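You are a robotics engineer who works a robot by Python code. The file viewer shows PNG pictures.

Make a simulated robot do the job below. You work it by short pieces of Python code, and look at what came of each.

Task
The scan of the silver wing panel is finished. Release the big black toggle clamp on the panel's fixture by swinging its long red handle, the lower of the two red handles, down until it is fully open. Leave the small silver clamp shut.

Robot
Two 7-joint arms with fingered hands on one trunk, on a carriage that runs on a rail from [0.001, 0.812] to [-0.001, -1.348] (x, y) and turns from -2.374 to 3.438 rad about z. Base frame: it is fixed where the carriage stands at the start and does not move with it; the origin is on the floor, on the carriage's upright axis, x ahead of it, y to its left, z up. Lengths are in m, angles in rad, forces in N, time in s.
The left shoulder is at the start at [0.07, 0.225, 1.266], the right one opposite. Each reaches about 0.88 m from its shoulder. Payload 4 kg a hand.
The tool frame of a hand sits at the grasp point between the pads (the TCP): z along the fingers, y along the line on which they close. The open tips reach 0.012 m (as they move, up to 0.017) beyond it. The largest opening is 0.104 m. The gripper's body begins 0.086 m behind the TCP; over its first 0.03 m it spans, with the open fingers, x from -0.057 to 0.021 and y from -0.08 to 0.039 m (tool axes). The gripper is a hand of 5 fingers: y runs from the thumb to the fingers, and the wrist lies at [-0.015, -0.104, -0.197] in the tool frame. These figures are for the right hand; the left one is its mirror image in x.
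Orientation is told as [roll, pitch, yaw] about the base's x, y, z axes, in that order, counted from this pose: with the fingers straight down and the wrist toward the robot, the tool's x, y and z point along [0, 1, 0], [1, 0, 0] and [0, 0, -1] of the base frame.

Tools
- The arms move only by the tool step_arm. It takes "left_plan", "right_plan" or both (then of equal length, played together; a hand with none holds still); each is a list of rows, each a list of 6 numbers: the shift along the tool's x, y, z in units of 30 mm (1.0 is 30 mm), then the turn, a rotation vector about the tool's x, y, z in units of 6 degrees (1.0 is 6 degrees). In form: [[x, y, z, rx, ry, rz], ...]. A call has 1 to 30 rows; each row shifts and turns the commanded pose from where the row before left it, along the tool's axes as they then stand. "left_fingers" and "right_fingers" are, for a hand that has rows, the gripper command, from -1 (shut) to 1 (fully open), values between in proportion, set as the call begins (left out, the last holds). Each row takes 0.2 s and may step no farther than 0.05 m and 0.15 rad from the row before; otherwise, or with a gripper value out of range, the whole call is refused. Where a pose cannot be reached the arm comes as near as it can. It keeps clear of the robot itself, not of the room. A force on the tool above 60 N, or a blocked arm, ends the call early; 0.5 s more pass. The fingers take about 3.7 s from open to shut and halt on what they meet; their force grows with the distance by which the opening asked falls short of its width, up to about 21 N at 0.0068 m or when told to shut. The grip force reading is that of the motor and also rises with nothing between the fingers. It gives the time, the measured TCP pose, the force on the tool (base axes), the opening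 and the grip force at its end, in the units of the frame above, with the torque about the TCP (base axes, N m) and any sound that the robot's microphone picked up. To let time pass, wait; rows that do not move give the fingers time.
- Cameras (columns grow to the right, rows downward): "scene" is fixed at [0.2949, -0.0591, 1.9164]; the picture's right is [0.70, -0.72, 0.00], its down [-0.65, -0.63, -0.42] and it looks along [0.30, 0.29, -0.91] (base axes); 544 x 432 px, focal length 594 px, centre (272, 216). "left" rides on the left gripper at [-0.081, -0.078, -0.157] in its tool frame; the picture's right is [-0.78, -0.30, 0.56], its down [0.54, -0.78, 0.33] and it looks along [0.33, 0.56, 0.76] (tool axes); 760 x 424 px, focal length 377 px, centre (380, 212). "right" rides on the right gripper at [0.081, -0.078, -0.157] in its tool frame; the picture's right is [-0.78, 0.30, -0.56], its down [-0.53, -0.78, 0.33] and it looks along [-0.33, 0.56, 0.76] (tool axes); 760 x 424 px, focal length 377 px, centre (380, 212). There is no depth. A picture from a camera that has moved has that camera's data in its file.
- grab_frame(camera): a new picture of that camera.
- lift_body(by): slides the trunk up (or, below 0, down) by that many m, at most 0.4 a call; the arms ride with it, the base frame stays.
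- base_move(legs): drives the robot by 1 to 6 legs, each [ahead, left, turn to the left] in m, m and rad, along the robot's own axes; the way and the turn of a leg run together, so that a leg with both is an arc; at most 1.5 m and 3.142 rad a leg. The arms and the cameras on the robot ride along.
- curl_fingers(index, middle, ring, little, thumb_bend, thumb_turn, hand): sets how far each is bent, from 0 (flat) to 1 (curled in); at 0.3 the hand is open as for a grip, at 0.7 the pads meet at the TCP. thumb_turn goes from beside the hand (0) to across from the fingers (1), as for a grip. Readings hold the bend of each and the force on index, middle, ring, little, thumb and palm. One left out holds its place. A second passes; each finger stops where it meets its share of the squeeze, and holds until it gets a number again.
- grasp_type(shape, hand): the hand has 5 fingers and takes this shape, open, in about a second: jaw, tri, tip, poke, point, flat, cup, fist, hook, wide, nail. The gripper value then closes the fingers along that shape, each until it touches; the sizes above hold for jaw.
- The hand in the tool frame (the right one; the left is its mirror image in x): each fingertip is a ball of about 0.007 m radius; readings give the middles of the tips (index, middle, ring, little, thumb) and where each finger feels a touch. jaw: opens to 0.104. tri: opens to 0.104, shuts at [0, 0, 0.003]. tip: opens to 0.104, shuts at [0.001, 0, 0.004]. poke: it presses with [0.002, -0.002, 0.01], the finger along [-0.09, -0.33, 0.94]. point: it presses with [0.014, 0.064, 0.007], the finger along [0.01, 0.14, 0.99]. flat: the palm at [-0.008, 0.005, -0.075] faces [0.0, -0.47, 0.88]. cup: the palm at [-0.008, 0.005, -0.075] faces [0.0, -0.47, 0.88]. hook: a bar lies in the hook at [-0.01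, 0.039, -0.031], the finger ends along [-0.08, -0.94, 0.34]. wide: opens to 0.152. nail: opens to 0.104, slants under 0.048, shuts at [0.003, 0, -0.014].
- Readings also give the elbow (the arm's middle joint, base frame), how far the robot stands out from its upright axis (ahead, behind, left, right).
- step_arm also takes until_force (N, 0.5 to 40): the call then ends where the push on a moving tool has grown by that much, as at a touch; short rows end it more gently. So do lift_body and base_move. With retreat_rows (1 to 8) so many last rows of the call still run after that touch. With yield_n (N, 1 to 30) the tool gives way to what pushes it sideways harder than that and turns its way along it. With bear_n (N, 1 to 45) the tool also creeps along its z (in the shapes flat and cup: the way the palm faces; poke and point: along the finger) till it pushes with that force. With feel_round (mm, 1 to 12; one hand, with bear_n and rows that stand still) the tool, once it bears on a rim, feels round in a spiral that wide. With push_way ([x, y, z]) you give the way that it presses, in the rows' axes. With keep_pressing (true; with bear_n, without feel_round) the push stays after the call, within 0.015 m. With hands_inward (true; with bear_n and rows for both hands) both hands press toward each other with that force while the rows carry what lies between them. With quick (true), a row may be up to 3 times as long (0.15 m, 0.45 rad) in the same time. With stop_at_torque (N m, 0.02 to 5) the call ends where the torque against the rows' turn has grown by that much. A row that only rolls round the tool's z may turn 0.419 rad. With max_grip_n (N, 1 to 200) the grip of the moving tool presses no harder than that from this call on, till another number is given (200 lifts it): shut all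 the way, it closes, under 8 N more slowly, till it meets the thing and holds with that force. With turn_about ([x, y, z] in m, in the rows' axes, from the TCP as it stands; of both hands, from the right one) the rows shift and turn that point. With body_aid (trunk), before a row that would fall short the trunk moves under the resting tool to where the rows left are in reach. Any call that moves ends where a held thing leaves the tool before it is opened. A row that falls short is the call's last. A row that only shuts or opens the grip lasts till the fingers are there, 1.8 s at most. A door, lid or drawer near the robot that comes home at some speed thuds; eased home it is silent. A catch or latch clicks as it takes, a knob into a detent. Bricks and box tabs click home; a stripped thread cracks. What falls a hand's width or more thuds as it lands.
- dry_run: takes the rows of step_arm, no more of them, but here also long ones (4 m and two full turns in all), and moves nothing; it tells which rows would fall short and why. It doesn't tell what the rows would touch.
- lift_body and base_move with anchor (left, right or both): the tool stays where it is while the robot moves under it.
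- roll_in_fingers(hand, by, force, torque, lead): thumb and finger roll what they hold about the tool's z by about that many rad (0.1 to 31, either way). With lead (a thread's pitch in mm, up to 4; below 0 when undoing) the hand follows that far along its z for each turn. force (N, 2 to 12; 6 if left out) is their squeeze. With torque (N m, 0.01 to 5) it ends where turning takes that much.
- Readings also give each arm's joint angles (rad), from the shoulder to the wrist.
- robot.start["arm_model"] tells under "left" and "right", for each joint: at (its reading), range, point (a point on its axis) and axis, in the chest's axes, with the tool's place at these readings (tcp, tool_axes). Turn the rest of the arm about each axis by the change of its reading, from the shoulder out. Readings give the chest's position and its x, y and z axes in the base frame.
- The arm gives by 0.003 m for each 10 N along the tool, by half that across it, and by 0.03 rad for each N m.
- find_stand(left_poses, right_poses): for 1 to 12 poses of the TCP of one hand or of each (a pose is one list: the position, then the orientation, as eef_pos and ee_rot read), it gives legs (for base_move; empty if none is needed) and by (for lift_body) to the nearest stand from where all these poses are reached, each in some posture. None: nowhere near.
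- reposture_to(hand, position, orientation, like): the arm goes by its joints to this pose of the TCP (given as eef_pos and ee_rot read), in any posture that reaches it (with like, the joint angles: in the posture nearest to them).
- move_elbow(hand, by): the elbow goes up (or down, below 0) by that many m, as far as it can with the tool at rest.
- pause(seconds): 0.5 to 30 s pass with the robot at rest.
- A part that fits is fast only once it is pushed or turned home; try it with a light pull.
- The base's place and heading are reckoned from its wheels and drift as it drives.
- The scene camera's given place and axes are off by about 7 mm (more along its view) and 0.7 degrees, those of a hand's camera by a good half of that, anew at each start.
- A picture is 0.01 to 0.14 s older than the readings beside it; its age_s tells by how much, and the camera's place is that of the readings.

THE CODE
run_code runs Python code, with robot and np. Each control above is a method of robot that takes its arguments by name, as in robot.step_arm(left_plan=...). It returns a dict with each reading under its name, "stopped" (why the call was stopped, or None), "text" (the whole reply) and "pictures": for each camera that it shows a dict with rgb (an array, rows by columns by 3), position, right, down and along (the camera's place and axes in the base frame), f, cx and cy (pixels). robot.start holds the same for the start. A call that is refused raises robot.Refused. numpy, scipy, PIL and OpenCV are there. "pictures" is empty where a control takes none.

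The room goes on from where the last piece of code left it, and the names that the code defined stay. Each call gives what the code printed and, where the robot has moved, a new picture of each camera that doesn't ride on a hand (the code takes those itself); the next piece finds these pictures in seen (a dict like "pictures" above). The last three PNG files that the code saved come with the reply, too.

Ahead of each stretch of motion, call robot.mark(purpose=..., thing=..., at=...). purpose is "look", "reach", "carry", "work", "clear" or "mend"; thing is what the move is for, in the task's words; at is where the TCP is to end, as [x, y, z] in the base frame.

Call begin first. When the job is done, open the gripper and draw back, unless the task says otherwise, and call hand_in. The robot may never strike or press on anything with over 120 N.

Request:
begin()

```text
The code runs in /workdir/runs/start0.
time: 0.0
left_eef_pos: [0.3931, 0.2218, 1.3719]
left_ee_rot: [0.0, 0.001, 0.003]
left_contact_force: [1.3, -0.4, 0.4]
left_wrist_torque: [-0.01, -0.01, -0.01]
left_opening: 0.1038
left_grasp_force: 0.0
left_shape: jaw
left_bend: [0.3, 0.3, 0.3, 0.3, 0.3, 0.97]
left_finger forces: [0.0, 0.0, 0.1, 0.0, 0.0, 0.0]
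left_fingertips: [[-0.0055, 0.0583, 0.0023], [0.0107, 0.0596, 0.0048], [0.0283, 0.0607, 0.0004], [0.0428, 0.0571, -0.0183], [-0.0004, -0.0604, 0.0024]]
left_joint angles: [-0.03, 2.265, 0.833, 2.059, 2.053, -1.354, 0.923]
left_elbow: [0.0911, 0.4761, 1.494]
right_eef_pos: [0.58, -0.1416, 1.3306]
right_ee_rot: [-0.002, 0.001, 0.001]
right_contact_force: [0.7, -0.6, 0.6]
right_wrist_torque: [-0.02, 0.01, -0.01]
right_opening: 0.1037
right_grasp_force: 0.0
right_shape: jaw
right_bend: [0.3, 0.3, 0.3, 0.3, 0.3, 0.97]
right_finger forces: [0.1, 0.1, 0.0, 0.1, 0.0, 0.1]
right_fingertips: [[0.006, 0.0578, 0.0028], [-0.0107, 0.0588, 0.0049], [-0.0279, 0.0597, 0.0], [-0.0431, 0.0568, -0.0188], [0.0006, -0.0589, 0.0027]]
right_joint angles: [2.002, 0.623, -1.37, 1.609, -1.742, 1.649, -2.18]
right_elbow: [0.3302, -0.4083, 1.3918]
trunk travel left (down, up): [-0.761, 0.179]
robot x, y, heading: [-0.001, -0.0014, 0.001]
stands out: [0.656, 0.228, 1.032, 1.568]
chest position: [-0.0013, 0.0003, 1.266]
chest axes: [[1.0, 0.0, 0.0], [0.0, 1.0, 0.0], [0.0, 0.0, 1.0]]
at 0 s; pictures: scene
```

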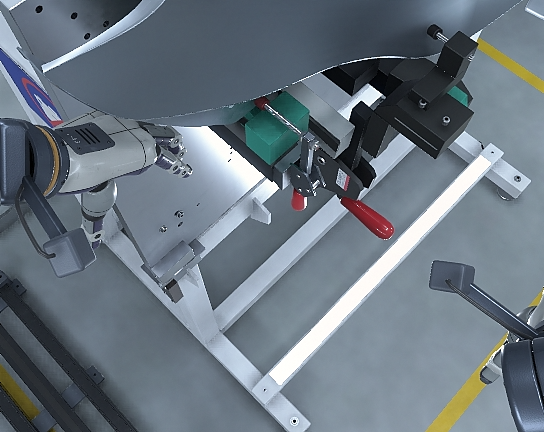

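```python
from PIL import Image
import json
print(robot.start.keys())
print(json.dumps(robot.start["arm_model"], default=lambda o: np.asarray(o).tolist()))
P={}
for c in ["scene","left","right"]:
    r=robot.grab_frame(camera=c)
    P[c]=r["pictures"][c]
    print(c,{k:v for k,v in P[c].items() if k!='rgb'})
    im=Image.fromarray(P[c]['rgb'])
    im=im.resize((im.width*2,im.height*2),Image.LANCZOS)
    im.save(f"{c}0.png")
```

```text
dict_keys(['stopped', 'text', 'time', 'left_eef_pos', 'left_ee_rot', 'left_contact_force', 'left_wrist_torque', 'left_opening', 'left_grasp_force', 'left_shape', 'left_bend', 'left_finger forces', 'left_fingertips', 'left_joint angles', 'left_elbow', 'right_eef_pos', 'right_ee_rot', 'right_contact_force', 'right_wrist_torque', 'right_opening', 'right_grasp_force', 'right_shape', 'right_bend', 'right_finger forces', 'right_fingertips', 'right_joint angles', 'right_elbow', 'trunk travel left (down, up)', 'robot x, y, heading', 'stands out', 'chest position', 'chest axes', 'pictures', 'arm_model'])
{"left": {"at": [-0.02932, 2.26579, 0.83287, 2.05914, 2.05181, -1.3549, 0.92398], "range": [[-1.15192, 2.96706], [-0.40143, 2.56563], [-2.56563, 2.56563], [0.03491, 2.51327], [-2.86234, 2.86234], [-2.00713, 2.00713], [-3.00197, 3.00197]], "point": [[0.07, 0.155, 0.0], [0.07, 0.225, 0.0], [0.0719, 0.3033, 0.0653], [0.0901, 0.4766, 0.2286], [0.1583, 0.406, 0.2639], [0.2888, 0.2365, 0.3039], [0.3219, 0.2366, 0.26]], "axis": [[0.0, -1.0, 0.0], [0.9996, 0.0, -0.0292], [-0.0187, -0.768, -0.6402], [0.7245, 0.4309, -0.5381], [-0.5997, 0.7788, -0.1839], [-0.6364, -0.6035, -0.4804], [-0.6023, -0.0003, 0.7983]], "slides": [false, false, false, false, false, false, false], "tcp": [0.3934, 0.2216, 0.1067], "tool_axes": [[-0.0011, 1.0, -0.0005], [1.0, 0.0011, 0.0006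], [0.0006, -0.0005, -1.0]]}, "right": {"at": [2.00259, 0.62273, -1.37078, 1.60902, -1.74184, 1.64986, -2.17922], "range": [[-1.15192, 2.96706], [-0.40143, 2.56563], [-2.56563, 2.56563], [0.03491, 2.51327], [-2.86234, 2.86234], [-2.00713, 2.00713], [-3.00197, 3.00197]], "point": [[0.07, -0.155, 0.0], [0.07, -0.225, 0.0], [0.1452, -0.2845, 0.0347], [0.3295, -0.4074, 0.124], [0.3863, -0.3347, 0.1727], [0.475, -0.1567, 0.2612], [0.5081, -0.1567, 0.2172]], "axis": [[0.0, -1.0, 0.0], [0.4186, 0.0, -0.9082], [0.7377, -0.5832, 0.34], [-0.5155, -0.1613, 0.8416], [0.4075, 0.8178, 0.4064], [-0.6551, 0.5718, -0.4938], [0.6021, 0.0002, -0.7984]], "slides": [false, false, false, false, false, false, false], "tcp": [0.5795, -0.1417, 0.064], "tool_axes": [[0.0002, 1.0, 0.0004], [1.0, -0.0002, 0.0003], [0.0003, 0.0004, -1.0]]}}
scene {'position': array([ 0.2949, -0.0591,  1.9164]), 'right': array([ 0.6978, -0.7163,  0.    ]), 'down': array([-0.6511, -0.6343, -0.4169]), 'along': array([ 0.2986,  0.2909, -0.909 ]), 'f': 593.5, 'cx': 272.0, 'cy': 216.0, 'age_s': 0.037}
left {'position': array([0.3156, 0.1413, 1.5304]), 'right': array([-0.2951, -0.7771, -0.5559]), 'down': array([-0.7779,  0.5332, -0.3324]), 'along': array([ 0.5547,  0.3344, -0.7619]), 'f': 376.9, 'cx': 380.0, 'cy': 212.0, 'age_s': 0.049}
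right {'position': array([ 0.5022, -0.0612,  1.4877]), 'right': array([ 0.2941, -0.7775,  0.5559]), 'down': array([-0.777 , -0.5332, -0.3345]), 'along': array([ 0.5565, -0.3336, -0.7609]), 'f': 376.9, 'cx': 380.0, 'cy': 212.0, 'age_s': 0.045}
at 0 s; pictures: scene0.png, left0.png, right0.png
```

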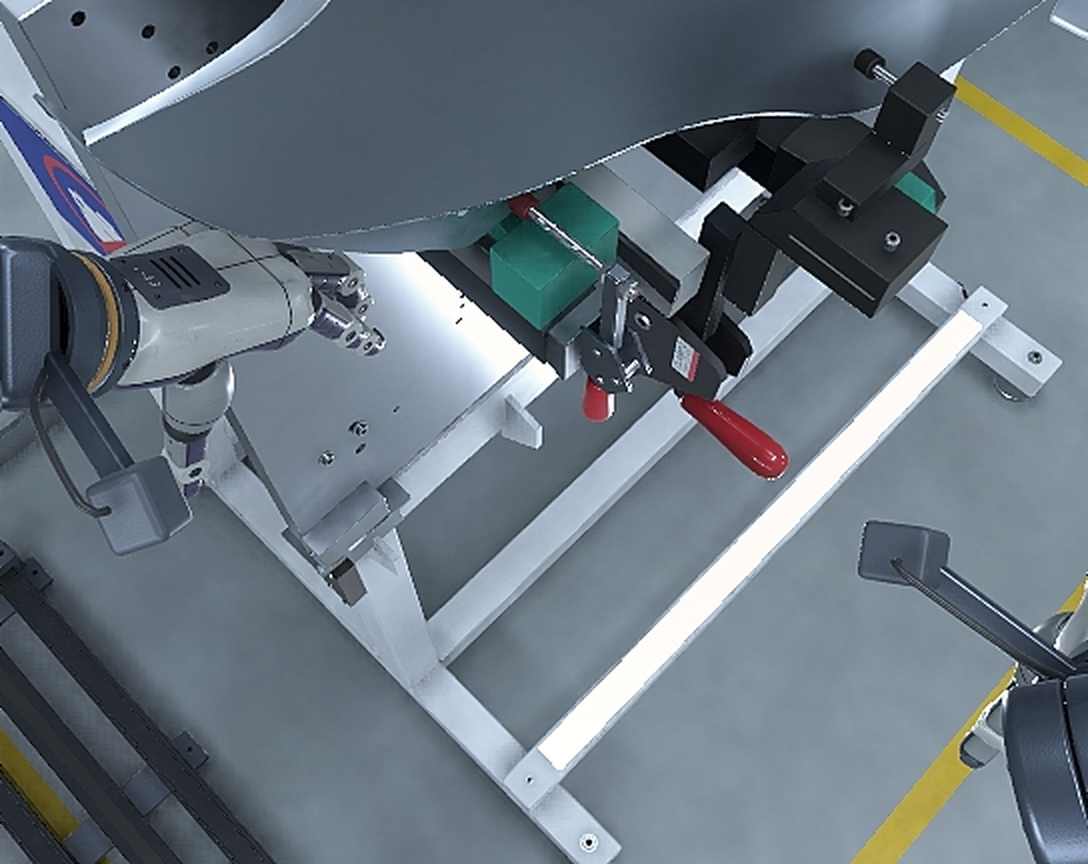

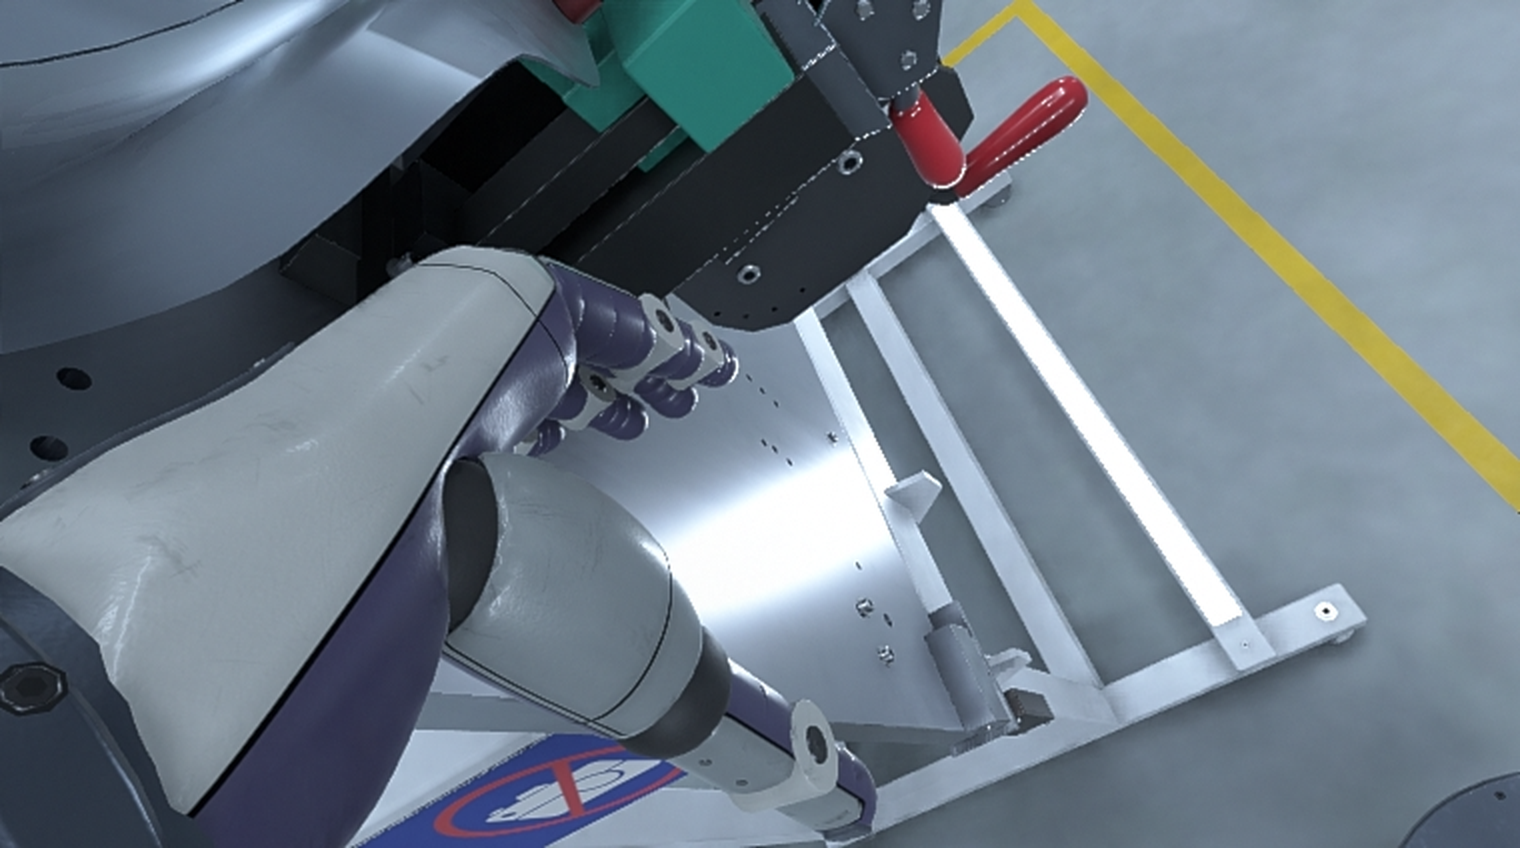

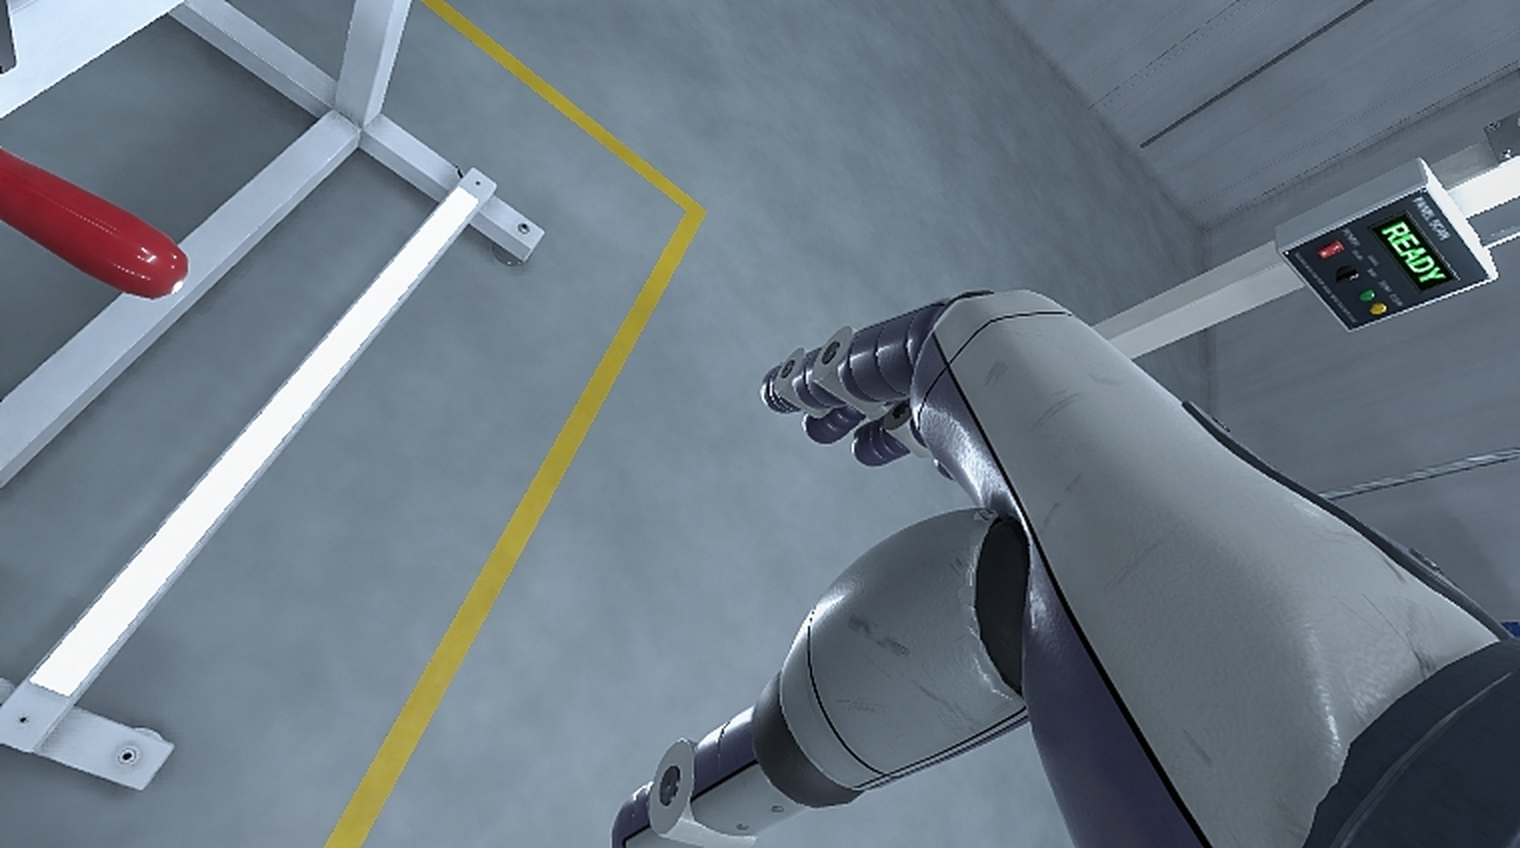

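```python
from PIL import ImageDraw
import cv2
def avg(c,n=8):
    ps=[robot.grab_frame(camera=c)["pictures"][c] for _ in range(n)]
    p=dict(ps[-1]); p['rgb']=np.mean([q['rgb'].astype(float) for q in ps],0)
    return p
def crop(p,box,s,name,gamma=1.0,grid=20,pts=None):
    x0,y0,x1,y1=box
    a=(255*(np.clip(p['rgb'],0,255)/255.)**gamma).astype(np.uint8)
    im=Image.fromarray(a).crop(box).resize(((x1-x0)*s,(y1-y0)*s),Image.BICUBIC)
    d=ImageDraw.Draw(im)
    if grid:
        for x in range((x0//grid+1)*grid,x1,grid):
            d.line([((x-x0)*s,0),((x-x0)*s,8)],fill=(255,255,0)); d.text(((x-x0)*s+2,8),str(x),fill=(255,255,0))
        for y in range((y0//grid+1)*grid,y1,grid):
            d.line([(0,(y-y0)*s),(8,(y-y0)*s)],fill=(255,255,0)); d.text((10,(y-y0)*s-4),str(y),fill=(255,255,0))
    if pts is not None:
        for X in pts:
            u,v=proj(p,X); u=(u-x0)*s; v=(v-y0)*s
            d.ellipse([u-3,v-3,u+3,v+3],outline=(0,255,0))
    im.save(name)
def ray(p,u,v):
    d=p['along']+p['right']*(u-p['cx'])/p['f']+p['down']*(v-p['cy'])/p['f']
    return np.array(p['position']),d/np.linalg.norm(d)
def proj(p,X):
    q=np.array(X)-p['position']
    z=q@p['along']
    return p['cx']+p['f']*(q@p['right'])/z,p['cy']+p['f']*(q@p['down'])/z
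def tri(obs):
    A=np.zeros((3,3));b=np.zeros(3);rs=[ray(*o) for o in obs]
    for o,d in rs:
        M=np.eye(3)-np.outer(d,d);A+=M;b+=M@o
    X=np.linalg.solve(A,b)
    return X,[round(float(np.linalg.norm(np.cross(X-o,d))),4) for o,d in rs]
P0={c:avg(c) for c in ["scene","left","right"]}
crop(P0['scene'],(240,70,420,250),6,"a.png",0.6)
crop(P0['left'],(330,0,570,180),5,"b.png",0.6)
crop(P0['right'],(0,0,160,180),5,"c.png",0.7)
print(tri([(P0['scene'],385,230),(P0['left'],533,48),(P0['right'],77,132)]))
```

```text
(array([0.63290646, 0.05162182, 1.17958546]), [0.0042, 0.0037, 0.0032])
at 0 s; pictures: a.png, b.png, c.png
```

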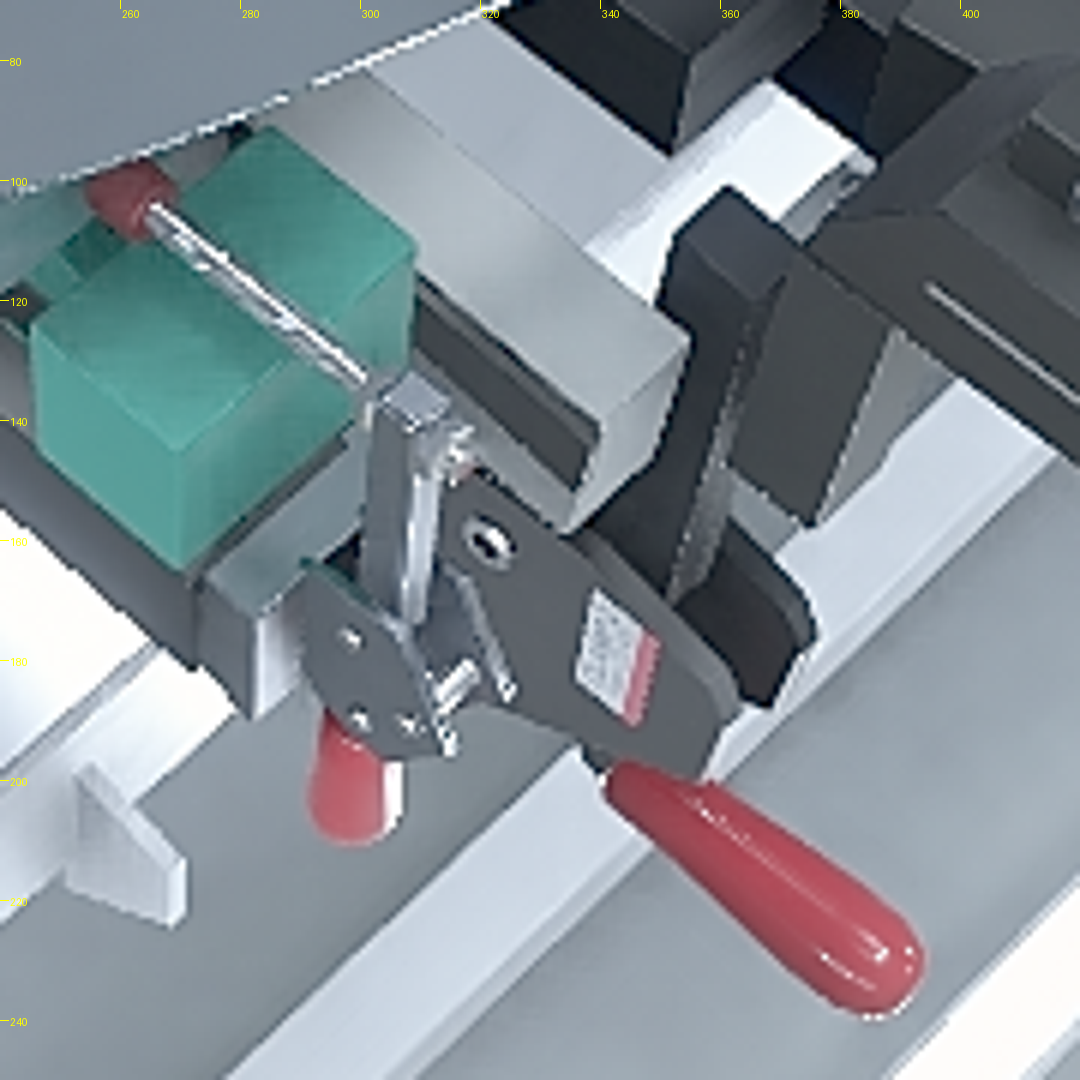

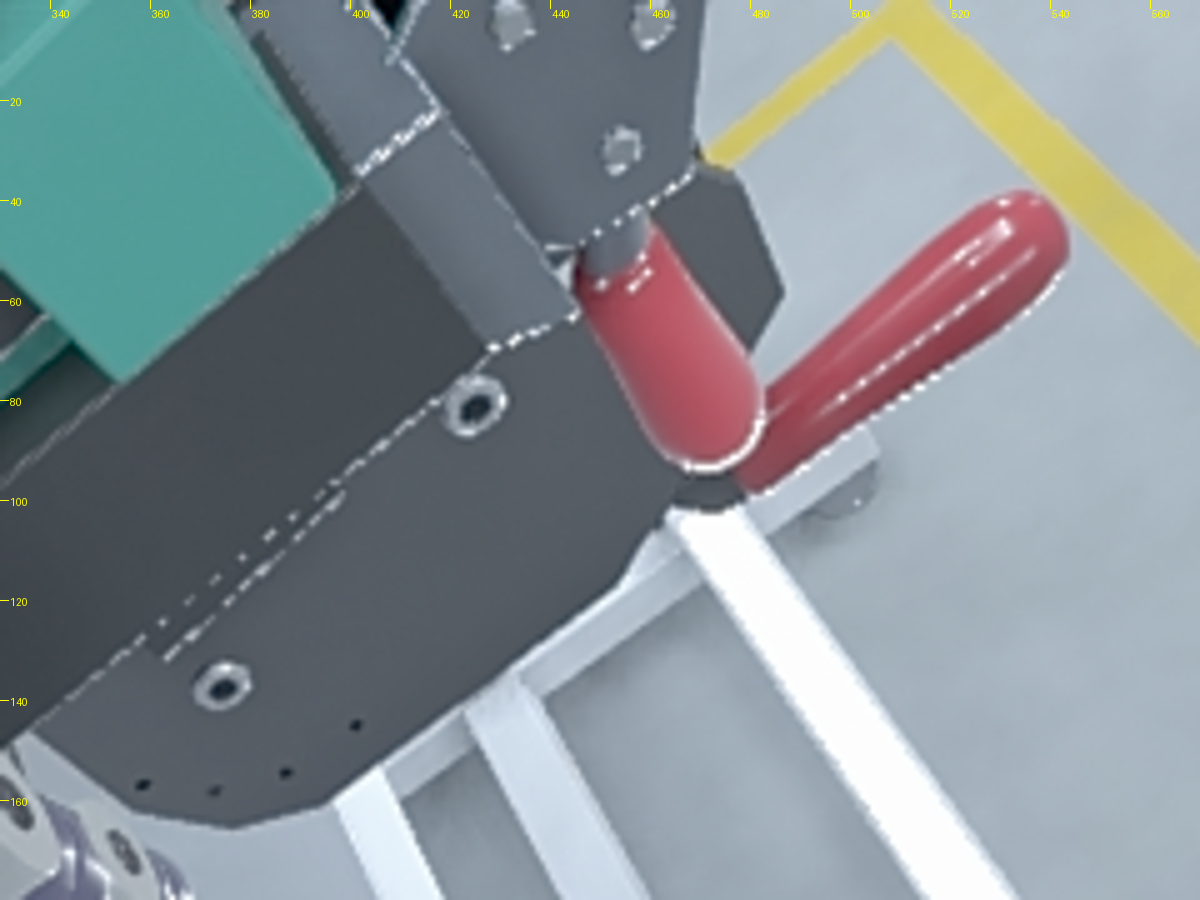

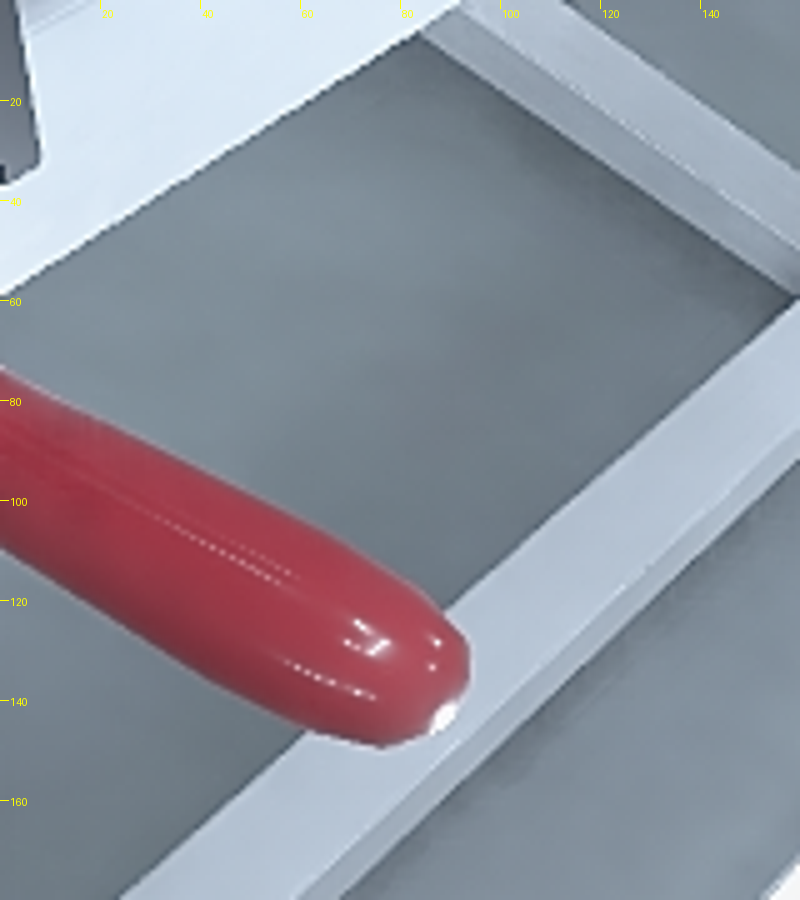

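```python
np.set_printoptions(precision=4,suppress=True)
S,L,R=P0['scene'],P0['left'],P0['right']
print('tip',tri([(S,385,230),(L,533.5,48),(R,76,131)]))
print('root',tri([(S,342.5,199.5),(L,480,93)]))
print('bolt1',tri([(S,321.3,160),(L,425,81)]))
print('small handle tip',tri([(S,299,203),(L,471,83)]))
print('small rivet a',tri([(S,298.5,176),(L,432,5)]))
print('small rivet b',tri([(S,308,190.5),(L,460,5)]))
print('small rivet c',tri([(S,300,190),(L,454,30)]))
print('block corner',tri([(S,282,190),(L,445,63)]), tri([(S,273,181.5),(L,428,70)]))
print('green',tri([(S,269.5,165),(L,397,40)]))
print('foot bolt',tri([(S,294.5,421.5),(L,663,305.5),(R,63.5,377.5)]))
print('foot bolt2',tri([(S,517.5,178.5),(R,262,114)]))
print('bar hole',tri([(S,264.7,390),(L,622.5,322.5),(R,11.5,360)]))
print('bar hole2',tri([(S,492.5,152.3),(R,239,91.5)]))
crop(S,(300,0,544,250),4,"a.png",0.55)
crop(L,(120,0,570,260),3,"b.png",0.5)
```

```text
tip (array([0.6324, 0.0517, 1.1804]), [0.004, 0.0031, 0.0028])
root (array([0.6193, 0.1231, 1.1904]), [0.0017, 0.0017])
bolt1 (array([0.6093, 0.1609, 1.2642]), [0.0016, 0.0016])
small handle tip (array([0.5316, 0.1289, 1.3026]), [0.0026, 0.0026])
small rivet a (array([0.5214, 0.125 , 1.3854]), [0.0023, 0.0023])
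small rivet b (array([0.522 , 0.1113, 1.3718]), [0.0027, 0.0027])
small rivet c (array([0.521 , 0.1212, 1.361 ]), [0.0028, 0.0028])
block corner (array([0.5101, 0.1368, 1.3543]), [0.0025, 0.0025]) (array([0.5079, 0.1479, 1.361 ]), [0.002, 0.002])
green (array([0.5062, 0.1515, 1.394 ]), [0.0021, 0.0021])
foot bolt (array([0.4672, 0.0167, 0.1533]), [0.0059, 0.0032, 0.0064])
foot bolt2 (array([1.5267, 0.0111, 0.1851]), [0.0023, 0.0023])
bar hole (array([0.466 , 0.1332, 0.1819]), [0.0045, 0.0024, 0.0045])
bar hole2 (array([1.5272, 0.1252, 0.218 ]), [0.0021, 0.0021])
at 0 s; pictures: a.png, b.png
```

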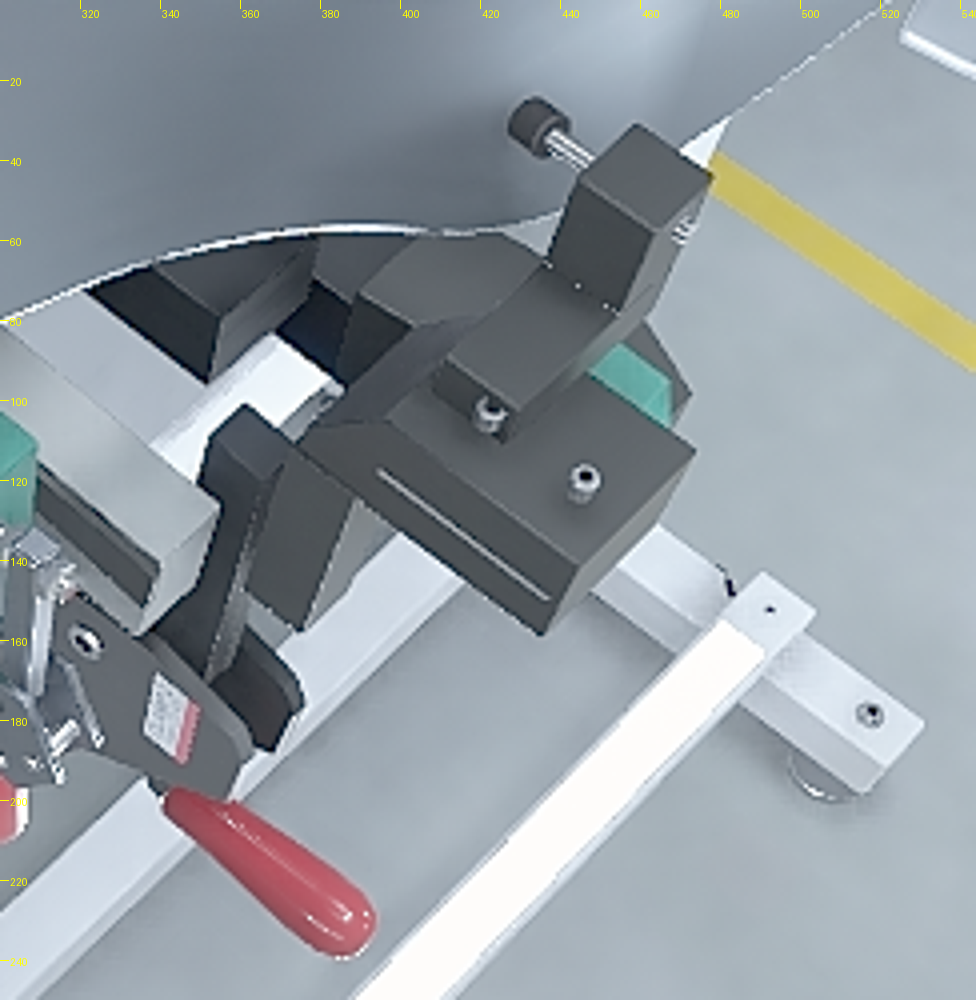

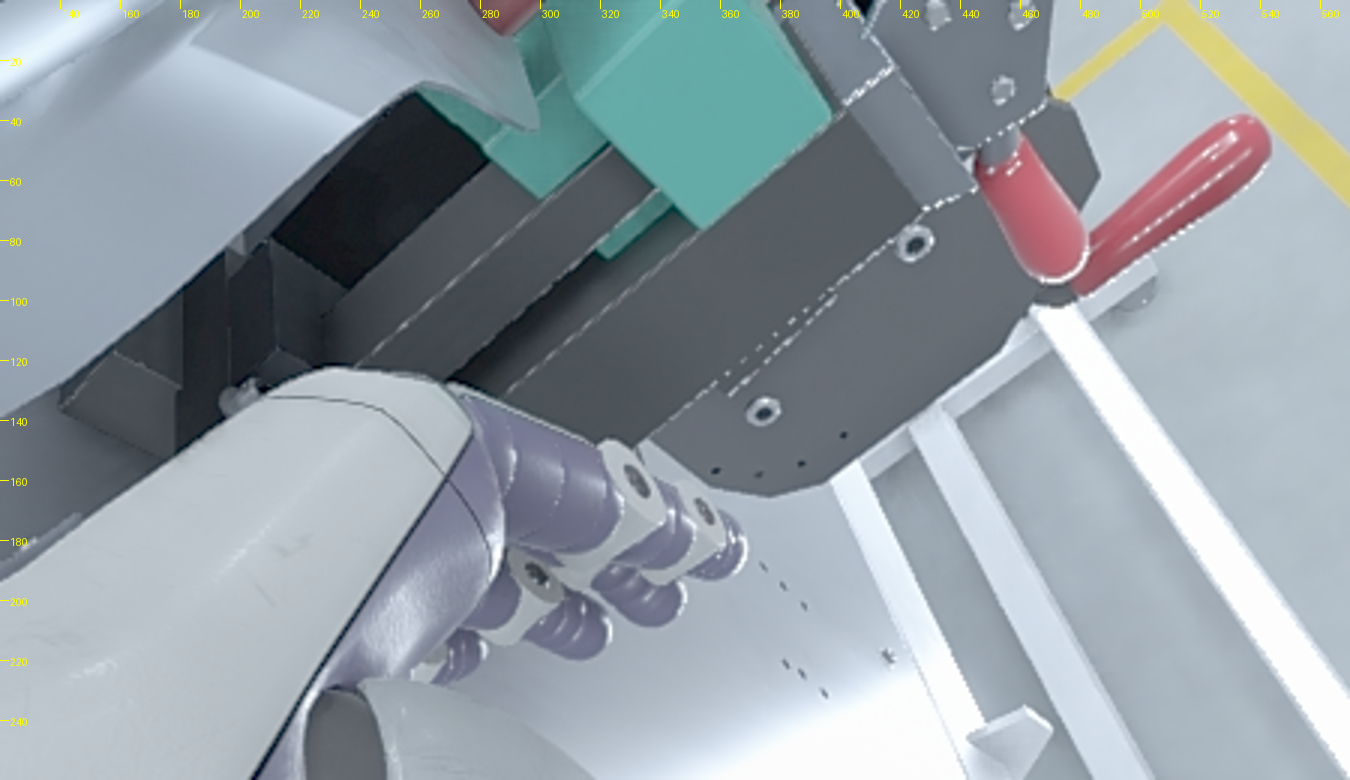

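```python
from scipy.optimize import least_squares
from scipy.spatial.transform import Rotation as Rot
def adj(p,e):
    q=dict(p); M=np.array([p['right'],p['down'],p['along']]).T
    U,_,Vt=np.linalg.svd(M); M=U@Vt
    M2=M@Rot.from_rotvec(e[3:]).as_matrix()
    q['position']=p['position']+M@e[:3]; q['right'],q['down'],q['along']=M2.T
    return q
obs={
 'tip':[('S',385,230),('L',533.5,48),('R',76,131)],
 'bolt1':[('S',321.3,160),('L',425,81)],
 'smtip':[('S',299,203),('L',471.5,83)],
 'ra':[('S',298.5,176),('L',432,5)],
 'rb':[('S',308,190.5),('L',460,5)],
 'rc':[('S',300,190),('L',454,30)],
 'bc1':[('S',282,190),('L',445,63)],
 'bc2':[('S',273,181.5),('L',428,70)],
 'g':[('S',269.5,165),('L',397.5,40)],
 'fb':[('S',294.5,421.5),('L',663,305.5),('R',63.5,377.5)],
 'fb2':[('S',517.5,178.5),('R',262,114)],
 'bh':[('S',264.7,390),('L',622.5,322.5),('R',11.5,360)],
 'bh2':[('S',492.5,152.3),('R',239,91.5)],
 'yc':[('L',509,3),('R',348,106)],
}
cams={'S':S,'L':L,'R':R}
names=list(obs)
X0=np.array([tri([(cams[c],u,v) for c,u,v in obs[n]])[0] for n in names])
def res(z):
    E=z[:18].reshape(3,6);X=z[18:].reshape(-1,3)
    C={k:adj(cams[k],E[i]) for i,k in enumerate('SLR')}
    r=[]
    for n,x in zip(names,X):
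        for c,u,v in obs[n]:
            a,b=proj(C[c],x); r+=[(a-u)/0.6,(b-v)/0.6]
    r+=list(E[0]/[.004,.004,.007,.007,.007,.007])+list(E[1]/[.0025,.0025,.004,.004,.004,.004])+list(E[2]/[.0025,.0025,.004,.004,.004,.004])
    D=dict(zip(names,X))
    r+=[(D['fb'][2]-D['fb2'][2])/.001,(D['bh'][2]-D['bh2'][2])/.001,D['yc'][2]/.002]
    return np.array(r)
sol=least_squares(res,np.r_[np.zeros(18),X0.ravel()])
E=sol.x[:18].reshape(3,6);print(E,sol.cost)
for n,x in zip(names,sol.x[18:].reshape(-1,3)):print(n,x)
S1,L1,R1=[adj(cams[k],E[i]) for i,k in enumerate('SLR')]
print('root',tri([(S1,342.5,199.5),(L1,480,93)]))
def rect(p,x,name=None,y0=0.32,y1=0.0,z0=1.42,z1=1.08,s=2500,gamma=0.55):
    ys=np.arange(y0,y1,-1/s);zs=np.arange(z0,z1,-1/s)
    Y,Z=np.meshgrid(ys,zs);Q=np.stack([np.full_like(Y,x),Y,Z],-1)-p['position']
    d=Q@p['along'];u=p['cx']+p['f']*(Q@p['right'])/d-0.5;v=p['cy']+p['f']*(Q@p['down'])/d-0.5
    a=(255*(np.clip(p['rgb'],0,255)/255.)**gamma).astype(np.uint8)
    im=Image.fromarray(cv2.remap(a,u.astype(np.float32),v.astype(np.float32),cv2.INTER_CUBIC))
    dr=ImageDraw.Draw(im)
    for y in np.arange(np.ceil(y1/0.02)*0.02,y0,0.02):
        dr.text(((y0-y)*s,2),f"{y:.2f}",fill=(255,255,0))
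        for z in np.arange(np.ceil(z1/0.02)*0.02,z0,0.02):
            dr.ellipse([(y0-y)*s-1,(z0-z)*s-1,(y0-y)*s+1,(z0-z)*s+1],fill=(255,255,0))
    for z in np.arange(np.ceil(z1/0.02)*0.02,z0,0.02): dr.text((2,(z0-z)*s),f"{z:.2f}",fill=(255,255,0))
    if name: im.save(name)
    return im
xb=sol.x[18:].reshape(-1,3)[1][0]
rect(S1,xb,'a.png');rect(L1,xb,'b.png')
```

```text
[[ 0.0043 -0.0031  0.0003  0.0012 -0.0011  0.0006]
 [ 0.0026  0.0017  0.0013  0.0004 -0.0031  0.0042]
 [ 0.     -0.0013 -0.0053 -0.0002  0.0038 -0.0028]] 7.272367070166767
tip [0.635  0.0528 1.1772]
bolt1 [0.6193 0.1632 1.2528]
smtip [0.5395 0.1301 1.2922]
ra [0.5291 0.1258 1.3777]
rb [0.5294 0.1119 1.3641]
rc [0.5288 0.1222 1.3526]
bc1 [0.518  0.1383 1.345 ]
bc2 [0.5159 0.1496 1.3516]
g [0.5143 0.1531 1.3857]
fb [0.4695 0.0182 0.1327]
fb2 [1.5706 0.0133 0.1327]
bh [0.4682 0.1361 0.1647]
bh2 [1.5727 0.1319 0.1647]
yc [ 2.0727 -0.3092 -0.0001]
root (array([0.6289, 0.1247, 1.1779]), [0.0008, 0.0008])
at 0 s; pictures: a.png, b.png
```

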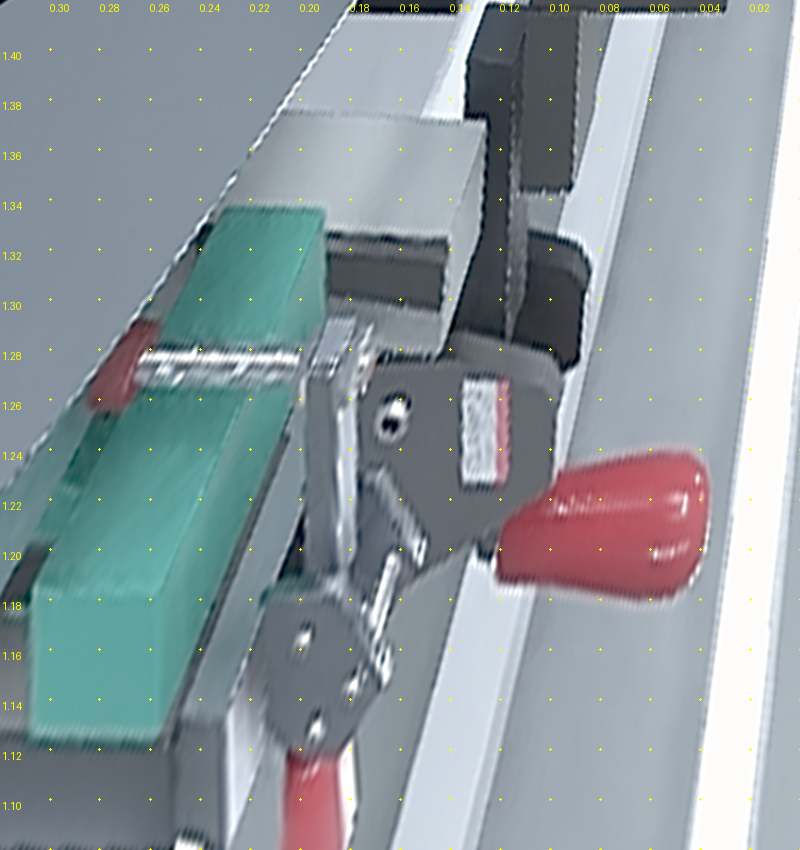

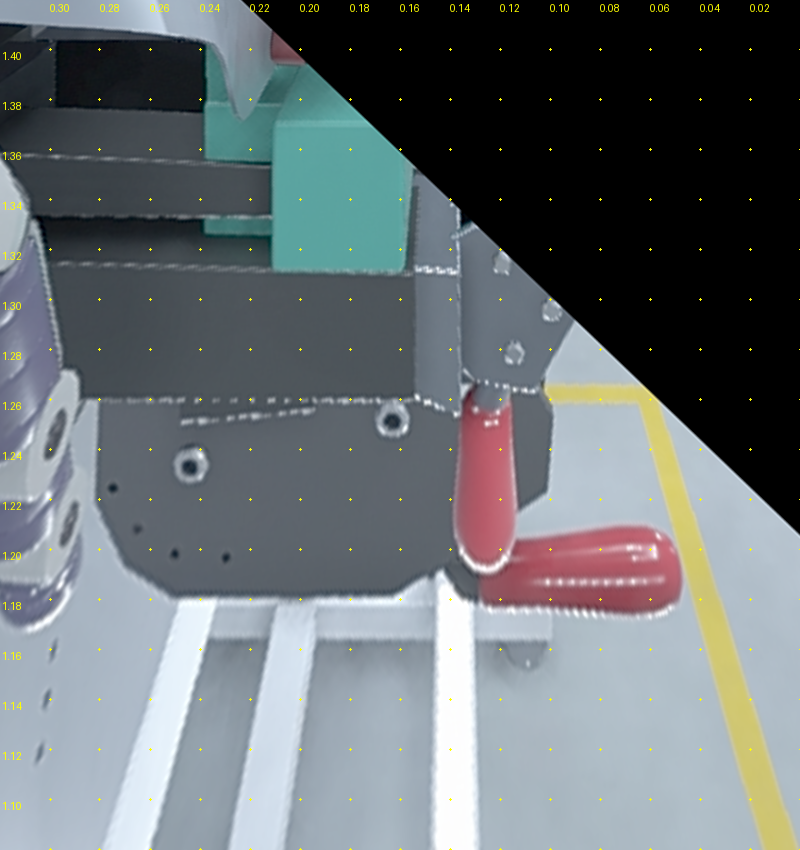

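```python
for n,o in {'pb1':[(S1,180,214.5),(L1,432,303.5)],'pb2':[(S1,163,229),(L1,442.5,327.5)],'hole':[(S1,198,204.5),(L1,429,283)],
            'gusset':[(S1,270.5,214),(L1,470.5,243)],'h1':[(S1,74,16),(L1,37,189)],'h2':[(S1,39,9),(L1,24,224)],'h3':[(S1,106,24),(L1,37,189)],'h4':[(S1,87,36),(L1,24,224)],
            'latch':[(S1,174,291),(L1,515,353)]}.items(): print(n,tri(o))
B0=np.array([[0,1,0],[1,0,0],[0,0,-1.]]).T
def R_of(rpy): return Rot.from_euler('xyz',rpy).as_matrix()@B0
def rpy_of(Rm): return Rot.from_matrix(Rm@B0.T).as_euler('xyz')
def rows_of(p0,R0,poses):
    rows=[];p=np.array(p0);Rm=R0
    for q,Q in poses:
        rows.append(list(Rm.T@(q-p)/0.03)+list(Rot.from_matrix(Rm.T@Q).as_rotvec()/np.radians(6)))
        p,Rm=q,Q
    return [[float(v) for v in r] for r in rows]
AM=robot.start['arm_model']
def fk(h,q,chest=np.array([-0.0013,0.0003,1.266])):
    m=AM[h];pts=np.array(m['point']+[m['tcp']],float);ax=np.array(m['axis'],float);T=np.array(m['tool_axes'],float).T
    for i in range(7):
        Rm=Rot.from_rotvec(ax[i]/np.linalg.norm(ax[i])*(q[i]-m['at'][i])).as_matrix()
        pts[i+1:]=(pts[i+1:]-pts[i])@Rm.T+pts[i];ax[i+1:]=ax[i+1:]@Rm.T;T=Rm@T
    return pts+chest,T
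def ik(h,p,Rm,q0):
    rg=np.array(AM[h]['range']);mid=rg.mean(1);hw=(rg[:,1]-rg[:,0])/2
    def f(q):
        pts,T=fk(h,q)
        return np.r_[(pts[-1]-p)*100,Rot.from_matrix(T.T@Rm).as_rotvec()*20,(q-q0)*0.1,0.05*((q-mid)/hw)**3]
    s=least_squares(f,np.clip(q0,rg[:,0]+1e-3,rg[:,1]-1e-3),bounds=(rg[:,0],rg[:,1]))
    return s.x,np.linalg.norm(s.fun[:6])
def Rx(a): return Rot.from_rotvec([a,0,0]).as_matrix()
piv=np.array([0.635,0.244,1.234]);G=np.array([0.635,0.072,1.177])
st=robot.start
for h in ['left','right']:
  for pitch in [-45,-62]:
    Rg=R_of([0,np.radians(pitch),0])
    p0=np.array(st[h+'_eef_pos']);R0=R_of(st[h+'_ee_rot'])
    pre=G-Rg[:,2]*0.07
    poses=[(p0+(pre-p0)*t,R_of([0,np.radians(pitch)*t,0])) for t in [.25,.5,.75,1]]+[(piv+Rx(np.radians(a))@(G-piv),Rx(np.radians(a))@Rg) for a in range(0,121,15)]
    q=np.array(st[h+'_joint angles'])
    print(h,pitch)
    for p,Rm in poses:
        q,e=ik(h,p,Rm,q);pts,_=fk(h,q);print(np.round(q,2),round(e,2),'elb',np.round(pts[3],2),'wr',np.round(pts[5],2))
    print(robot.dry_run(**{h+'_plan':rows_of(p0,R0,poses)})['text'])
```

```text
pb1 (array([0.4837, 0.3274, 1.0506]), [0.0004, 0.0004])
pb2 (array([0.4461, 0.3235, 1.0593]), [0.0, 0.0])
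hole (array([0.5215, 0.329 , 1.0278]), [0.0003, 0.0003])
gusset (array([0.6765, 0.3124, 0.752 ]), [0.0103, 0.0103])
h1 (array([0.4665, 0.3382, 1.4906]), [0.0155, 0.0155])
h2 (array([0.4537, 0.3618, 1.4903]), [0.0228, 0.0228])
h3 (array([0.4764, 0.3295, 1.4847]), [0.0011, 0.0011])
h4 (array([0.4547, 0.3301, 1.4856]), [0.0011, 0.0011])
latch (array([0.4082, 0.2942, 0.8876]), [0.0001, 0.0001])
left -45
[-0.15  2.32  0.85  2.2   1.74 -1.13  1.2 ] 0.0 elb [0.12 0.46 1.5 ] wr [0.3  0.2  1.51]
[-0.36  2.41  0.9   2.29  1.29 -1.07  1.59] 0.0 elb [0.17 0.44 1.51] wr [0.32 0.16 1.44]
[-0.63  2.53  0.95  2.3   0.82 -1.2   1.91] 0.0 elb [0.25 0.41 1.49] wr [0.34 0.12 1.37]
[-1.15  2.57  1.22  2.2   0.35 -1.49  1.85] 0.06 elb [0.34 0.39 1.38] wr [0.37 0.09 1.29]
[-1.15  2.57  1.04  2.07  0.23 -1.27  1.97] 1.8 elb [0.34 0.4  1.38] wr [0.42 0.11 1.25]
[-1.15  2.57  0.93  2.08  0.16 -1.25  1.82] 2.84 elb [0.34 0.4  1.37] wr [0.42 0.13 1.22]
[-1.15  2.57  0.81  2.09  0.09 -1.26  1.67] 3.44 elb [0.34 0.4  1.37] wr [0.42 0.15 1.19]
[-1.15  2.57  0.7   2.08  0.01 -1.27  1.51] 3.62 elb [0.34 0.4  1.37] wr [0.42 0.17 1.16]
[-1.15  2.57  0.59  2.07 -0.06 -1.31  1.35] 3.36 elb [0.34 0.4  1.37] wr [0.42 0.19 1.14]
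[-1.15  2.57  0.48  2.04 -0.13 -1.35  1.19] 2.69 elb [0.34 0.4  1.37] wr [0.42 0.22 1.12]
[-1.15  2.57  0.38  2.01 -0.21 -1.4   1.02] 1.64 elb [0.34 0.4  1.37] wr [0.42 0.25 1.1 ]
[-1.15  2.57  0.28  1.96 -0.27 -1.46  0.85] 0.24 elb [0.34 0.41 1.37] wr [0.42 0.28 1.08]
[-1.09  2.48  0.22  1.95 -0.38 -1.41  0.61] 0.0 elb [0.32 0.43 1.37] wr [0.42 0.32 1.09]
left hand would fall short: row 5, 6, 7, 8, 9, 10, 11, 12 (row 5: joint 1, 2 at its end (1 is at the shoulder); short by 0.071 m and 0.0 rad; another posture of the arm reaches the last pose; with body_aid the robot looks for a place from which the rows are in reach)
left fingertips at the last pose, as now bent (base frame): [[0.679, 0.348, 1.09], [0.68, 0.339, 1.105], [0.678, 0.328, 1.118], [0.663, 0.31, 1.125], [0.596, 0.416, 1.136]]
left -62
[-0.14  2.29  0.85  2.27  1.64 -1.12  1.28] 0.0 elb [0.11 0.47 1.5 ] wr [0.28 0.2  1.49]
[-0.4   2.38  0.91  2.42  1.03 -1.16  1.78] 0.0 elb [0.18 0.45 1.5 ] wr [0.29 0.16 1.41]
[-0.76  2.56  0.92  2.43  0.46 -1.46  2.11] 0.0 elb [0.28 0.4  1.47] wr [0.31 0.12 1.31]
[-1.15  2.57  0.97  2.3  -0.08 -1.6   2.06] 2.04 elb [0.34 0.4  1.38] wr [0.35 0.11 1.22]
[-1.15  2.57  0.88  2.12 -0.14 -1.37  2.16] 3.67 elb [0.34 0.4  1.37] wr [0.41 0.13 1.21]
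[-1.15  2.57  0.76  2.11 -0.23 -1.34  2.01] 4.09 elb [0.34 0.4  1.37] wr [0.41 0.15 1.18]
[-1.15  2.57  0.64  2.1  -0.31 -1.31  1.86] 4.07 elb [0.34 0.4  1.37] wr [0.41 0.18 1.15]
[-1.15  2.57  0.52  2.08 -0.39 -1.3   1.71] 3.59 elb [0.34 0.4  1.37] wr [0.41 0.21 1.12]
[-1.15  2.57  0.41  2.04 -0.46 -1.31  1.55] 2.68 elb [0.34 0.4  1.37] wr [0.41 0.24 1.1 ]
[-1.15  2.57  0.3   2.01 -0.52 -1.33  1.39] 1.35 elb [0.34 0.41 1.37] wr [0.41 0.27 1.09]
[-1.15  2.5   0.25  1.97 -0.6  -1.3   1.16] 0.0 elb [0.33 0.42 1.36] wr [0.41 0.3  1.08]
[-1.05  2.42  0.17  1.97 -0.66 -1.18  0.96] 0.0 elb [0.3  0.45 1.38] wr [0.41 0.34 1.1 ]
[-0.91  2.37  0.07  1.97 -0.69 -1.06  0.75] 0.0 elb [0.27 0.46 1.4 ] wr [0.41 0.37 1.13]
left hand would fall short: row 4, 5, 6, 7, 8, 9, 10 (row 4: joint 1, 2 at its end (1 is at the shoulder); short by 0.027 m and 0.105 rad; another posture of the arm reaches the last pose; with body_aid the robot looks for a place from which the rows are in reach)
left fingertips at the last pose, as now bent (base frame): [[0.666, 0.338, 1.084], [0.667, 0.33, 1.099], [0.664, 0.319, 1.112], [0.646, 0.306, 1.122], [0.61, 0.425, 1.141]]
right -45
[ 1.98  0.58 -1.44  1.79 -1.94  1.55 -1.95] 0.0 elb [ 0.34 -0.39  1.39] wr [ 0.44 -0.1   1.48]
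[ 1.96  0.48 -1.53  1.91 -2.2   1.52 -1.71] 0.0 elb [ 0.36 -0.36  1.38] wr [ 0.41 -0.05  1.42]
[ 1.93  0.33 -1.65  1.95 -2.47  1.56 -1.48] 0.0 elb [ 0.38 -0.32  1.38] wr [0.39 0.   1.36]
[ 1.91  0.14 -1.81  1.91 -2.7   1.65 -1.28] 0.0 elb [ 0.39 -0.25  1.38] wr [0.37 0.06 1.29]
[ 1.85  0.11 -1.93  1.76 -2.79  1.51 -1.21] 0.0 elb [ 0.4  -0.24  1.35] wr [0.42 0.06 1.24]
[ 1.79  0.06 -2.02  1.72 -2.86  1.48 -0.85] 0.0 elb [ 0.4  -0.23  1.33] wr [0.42 0.06 1.19]
[ 1.79 -0.07 -2.17  1.64 -2.86  1.44 -0.43] 0.0 elb [ 0.4  -0.19  1.33] wr [0.42 0.08 1.15]
[ 1.75 -0.21 -2.27  1.51 -2.86  1.41 -0.08] 0.0 elb [ 0.4  -0.14  1.31] wr [0.42 0.11 1.11]
[ 1.67 -0.34 -2.33  1.33 -2.86  1.38  0.21] 0.0 elb [ 0.38 -0.1   1.28] wr [0.42 0.14 1.08]
[ 1.6  -0.4  -2.28  1.19 -2.86  1.31  0.38] 1.62 elb [ 0.38 -0.08  1.26] wr [0.42 0.18 1.08]
[ 1.58 -0.4  -2.17  1.14 -2.86  1.22  0.49] 4.63 elb [ 0.38 -0.08  1.26] wr [0.42 0.2  1.1 ]
[ 1.57 -0.4  -2.06  1.11 -2.86  1.13  0.62] 7.41 elb [ 0.37 -0.08  1.26] wr [0.43 0.21 1.13]
[ 1.59 -0.4  -1.97  1.1  -2.86  1.07  0.77] 9.81 elb [ 0.37 -0.07  1.26] wr [0.43 0.22 1.16]
right hand would fall short: row 10, 11, 12, 13 (row 10: the arm would meet the robot's body; short by 0.035 m and 0.192 rad; no clear posture reaches the last pose from here; with body_aid the robot looks for a place from which the rows are in reach)
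right fingertips at the last pose, as now bent (base frame): [[0.679, 0.343, 1.1], [0.68, 0.352, 1.085], [0.677, 0.358, 1.069], [0.662, 0.355, 1.05], [0.595, 0.417, 1.136]]
right -62
[ 1.97  0.6  -1.44  1.87 -2.03  1.53 -1.89] 0.0 elb [ 0.34 -0.4   1.38] wr [ 0.42 -0.1   1.46]
[ 1.92  0.5  -1.56  2.04 -2.4   1.55 -1.6 ] 0.0 elb [ 0.36 -0.37  1.37] wr [ 0.39 -0.05  1.39]
[ 1.89  0.31 -1.76  2.07 -2.77  1.68 -1.34] 0.0 elb [ 0.38 -0.31  1.37] wr [0.36 0.   1.3 ]
[ 2.03 -0.04 -2.14  1.96 -2.86  1.81 -0.91] 0.0 elb [ 0.38 -0.2   1.41] wr [0.35 0.06 1.21]
[ 2.01 -0.11 -2.3   1.75 -2.86  1.64 -0.79] 0.0 elb [ 0.38 -0.17  1.4 ] wr [0.41 0.06 1.18]
[ 1.89 -0.19 -2.34  1.65 -2.86  1.69 -0.51] 0.0 elb [ 0.39 -0.15  1.36] wr [0.41 0.08 1.13]
[ 1.76 -0.27 -2.34  1.5  -2.86  1.71 -0.27] 0.0 elb [ 0.39 -0.12  1.31] wr [0.41 0.11 1.09]
[ 1.63 -0.36 -2.33  1.3  -2.86  1.69 -0.06] 0.0 elb [ 0.38 -0.09  1.27] wr [0.41 0.15 1.06]
[ 1.55 -0.4  -2.26  1.19 -2.86  1.61  0.11] 1.77 elb [ 0.38 -0.08  1.25] wr [0.41 0.18 1.06]
[ 1.52 -0.4  -2.15  1.15 -2.86  1.51  0.26] 4.54 elb [ 0.37 -0.08  1.24] wr [0.41 0.2  1.08]
[ 1.5  -0.4  -2.05  1.12 -2.86  1.4   0.4 ] 7.14 elb [ 0.37 -0.08  1.24] wr [0.41 0.21 1.1 ]
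[ 1.5  -0.4  -1.95  1.1  -2.86  1.31  0.54] 9.42 elb [ 0.37 -0.07  1.24] wr [0.41 0.23 1.13]
[ 1.51 -0.4  -1.85  1.09 -2.86  1.22  0.7 ] 11.28 elb [ 0.37 -0.07  1.24] wr [0.42 0.23 1.16]
right hand would fall short: row 9, 10, 11, 12, 13 (row 9: the arm would meet the robot's body; short by 0.039 m and 0.209 rad; no clear posture reaches the last pose from here; with body_aid the robot looks for a place from which the rows are in reach)
right fingertips at the last pose, as now bent (base frame): [[0.665, 0.334, 1.094], [0.667, 0.342, 1.079], [0.663, 0.349, 1.063], [0.645, 0.35, 1.047], [0.609, 0.426, 1.14]]
at 0 s; pictures: scene
```

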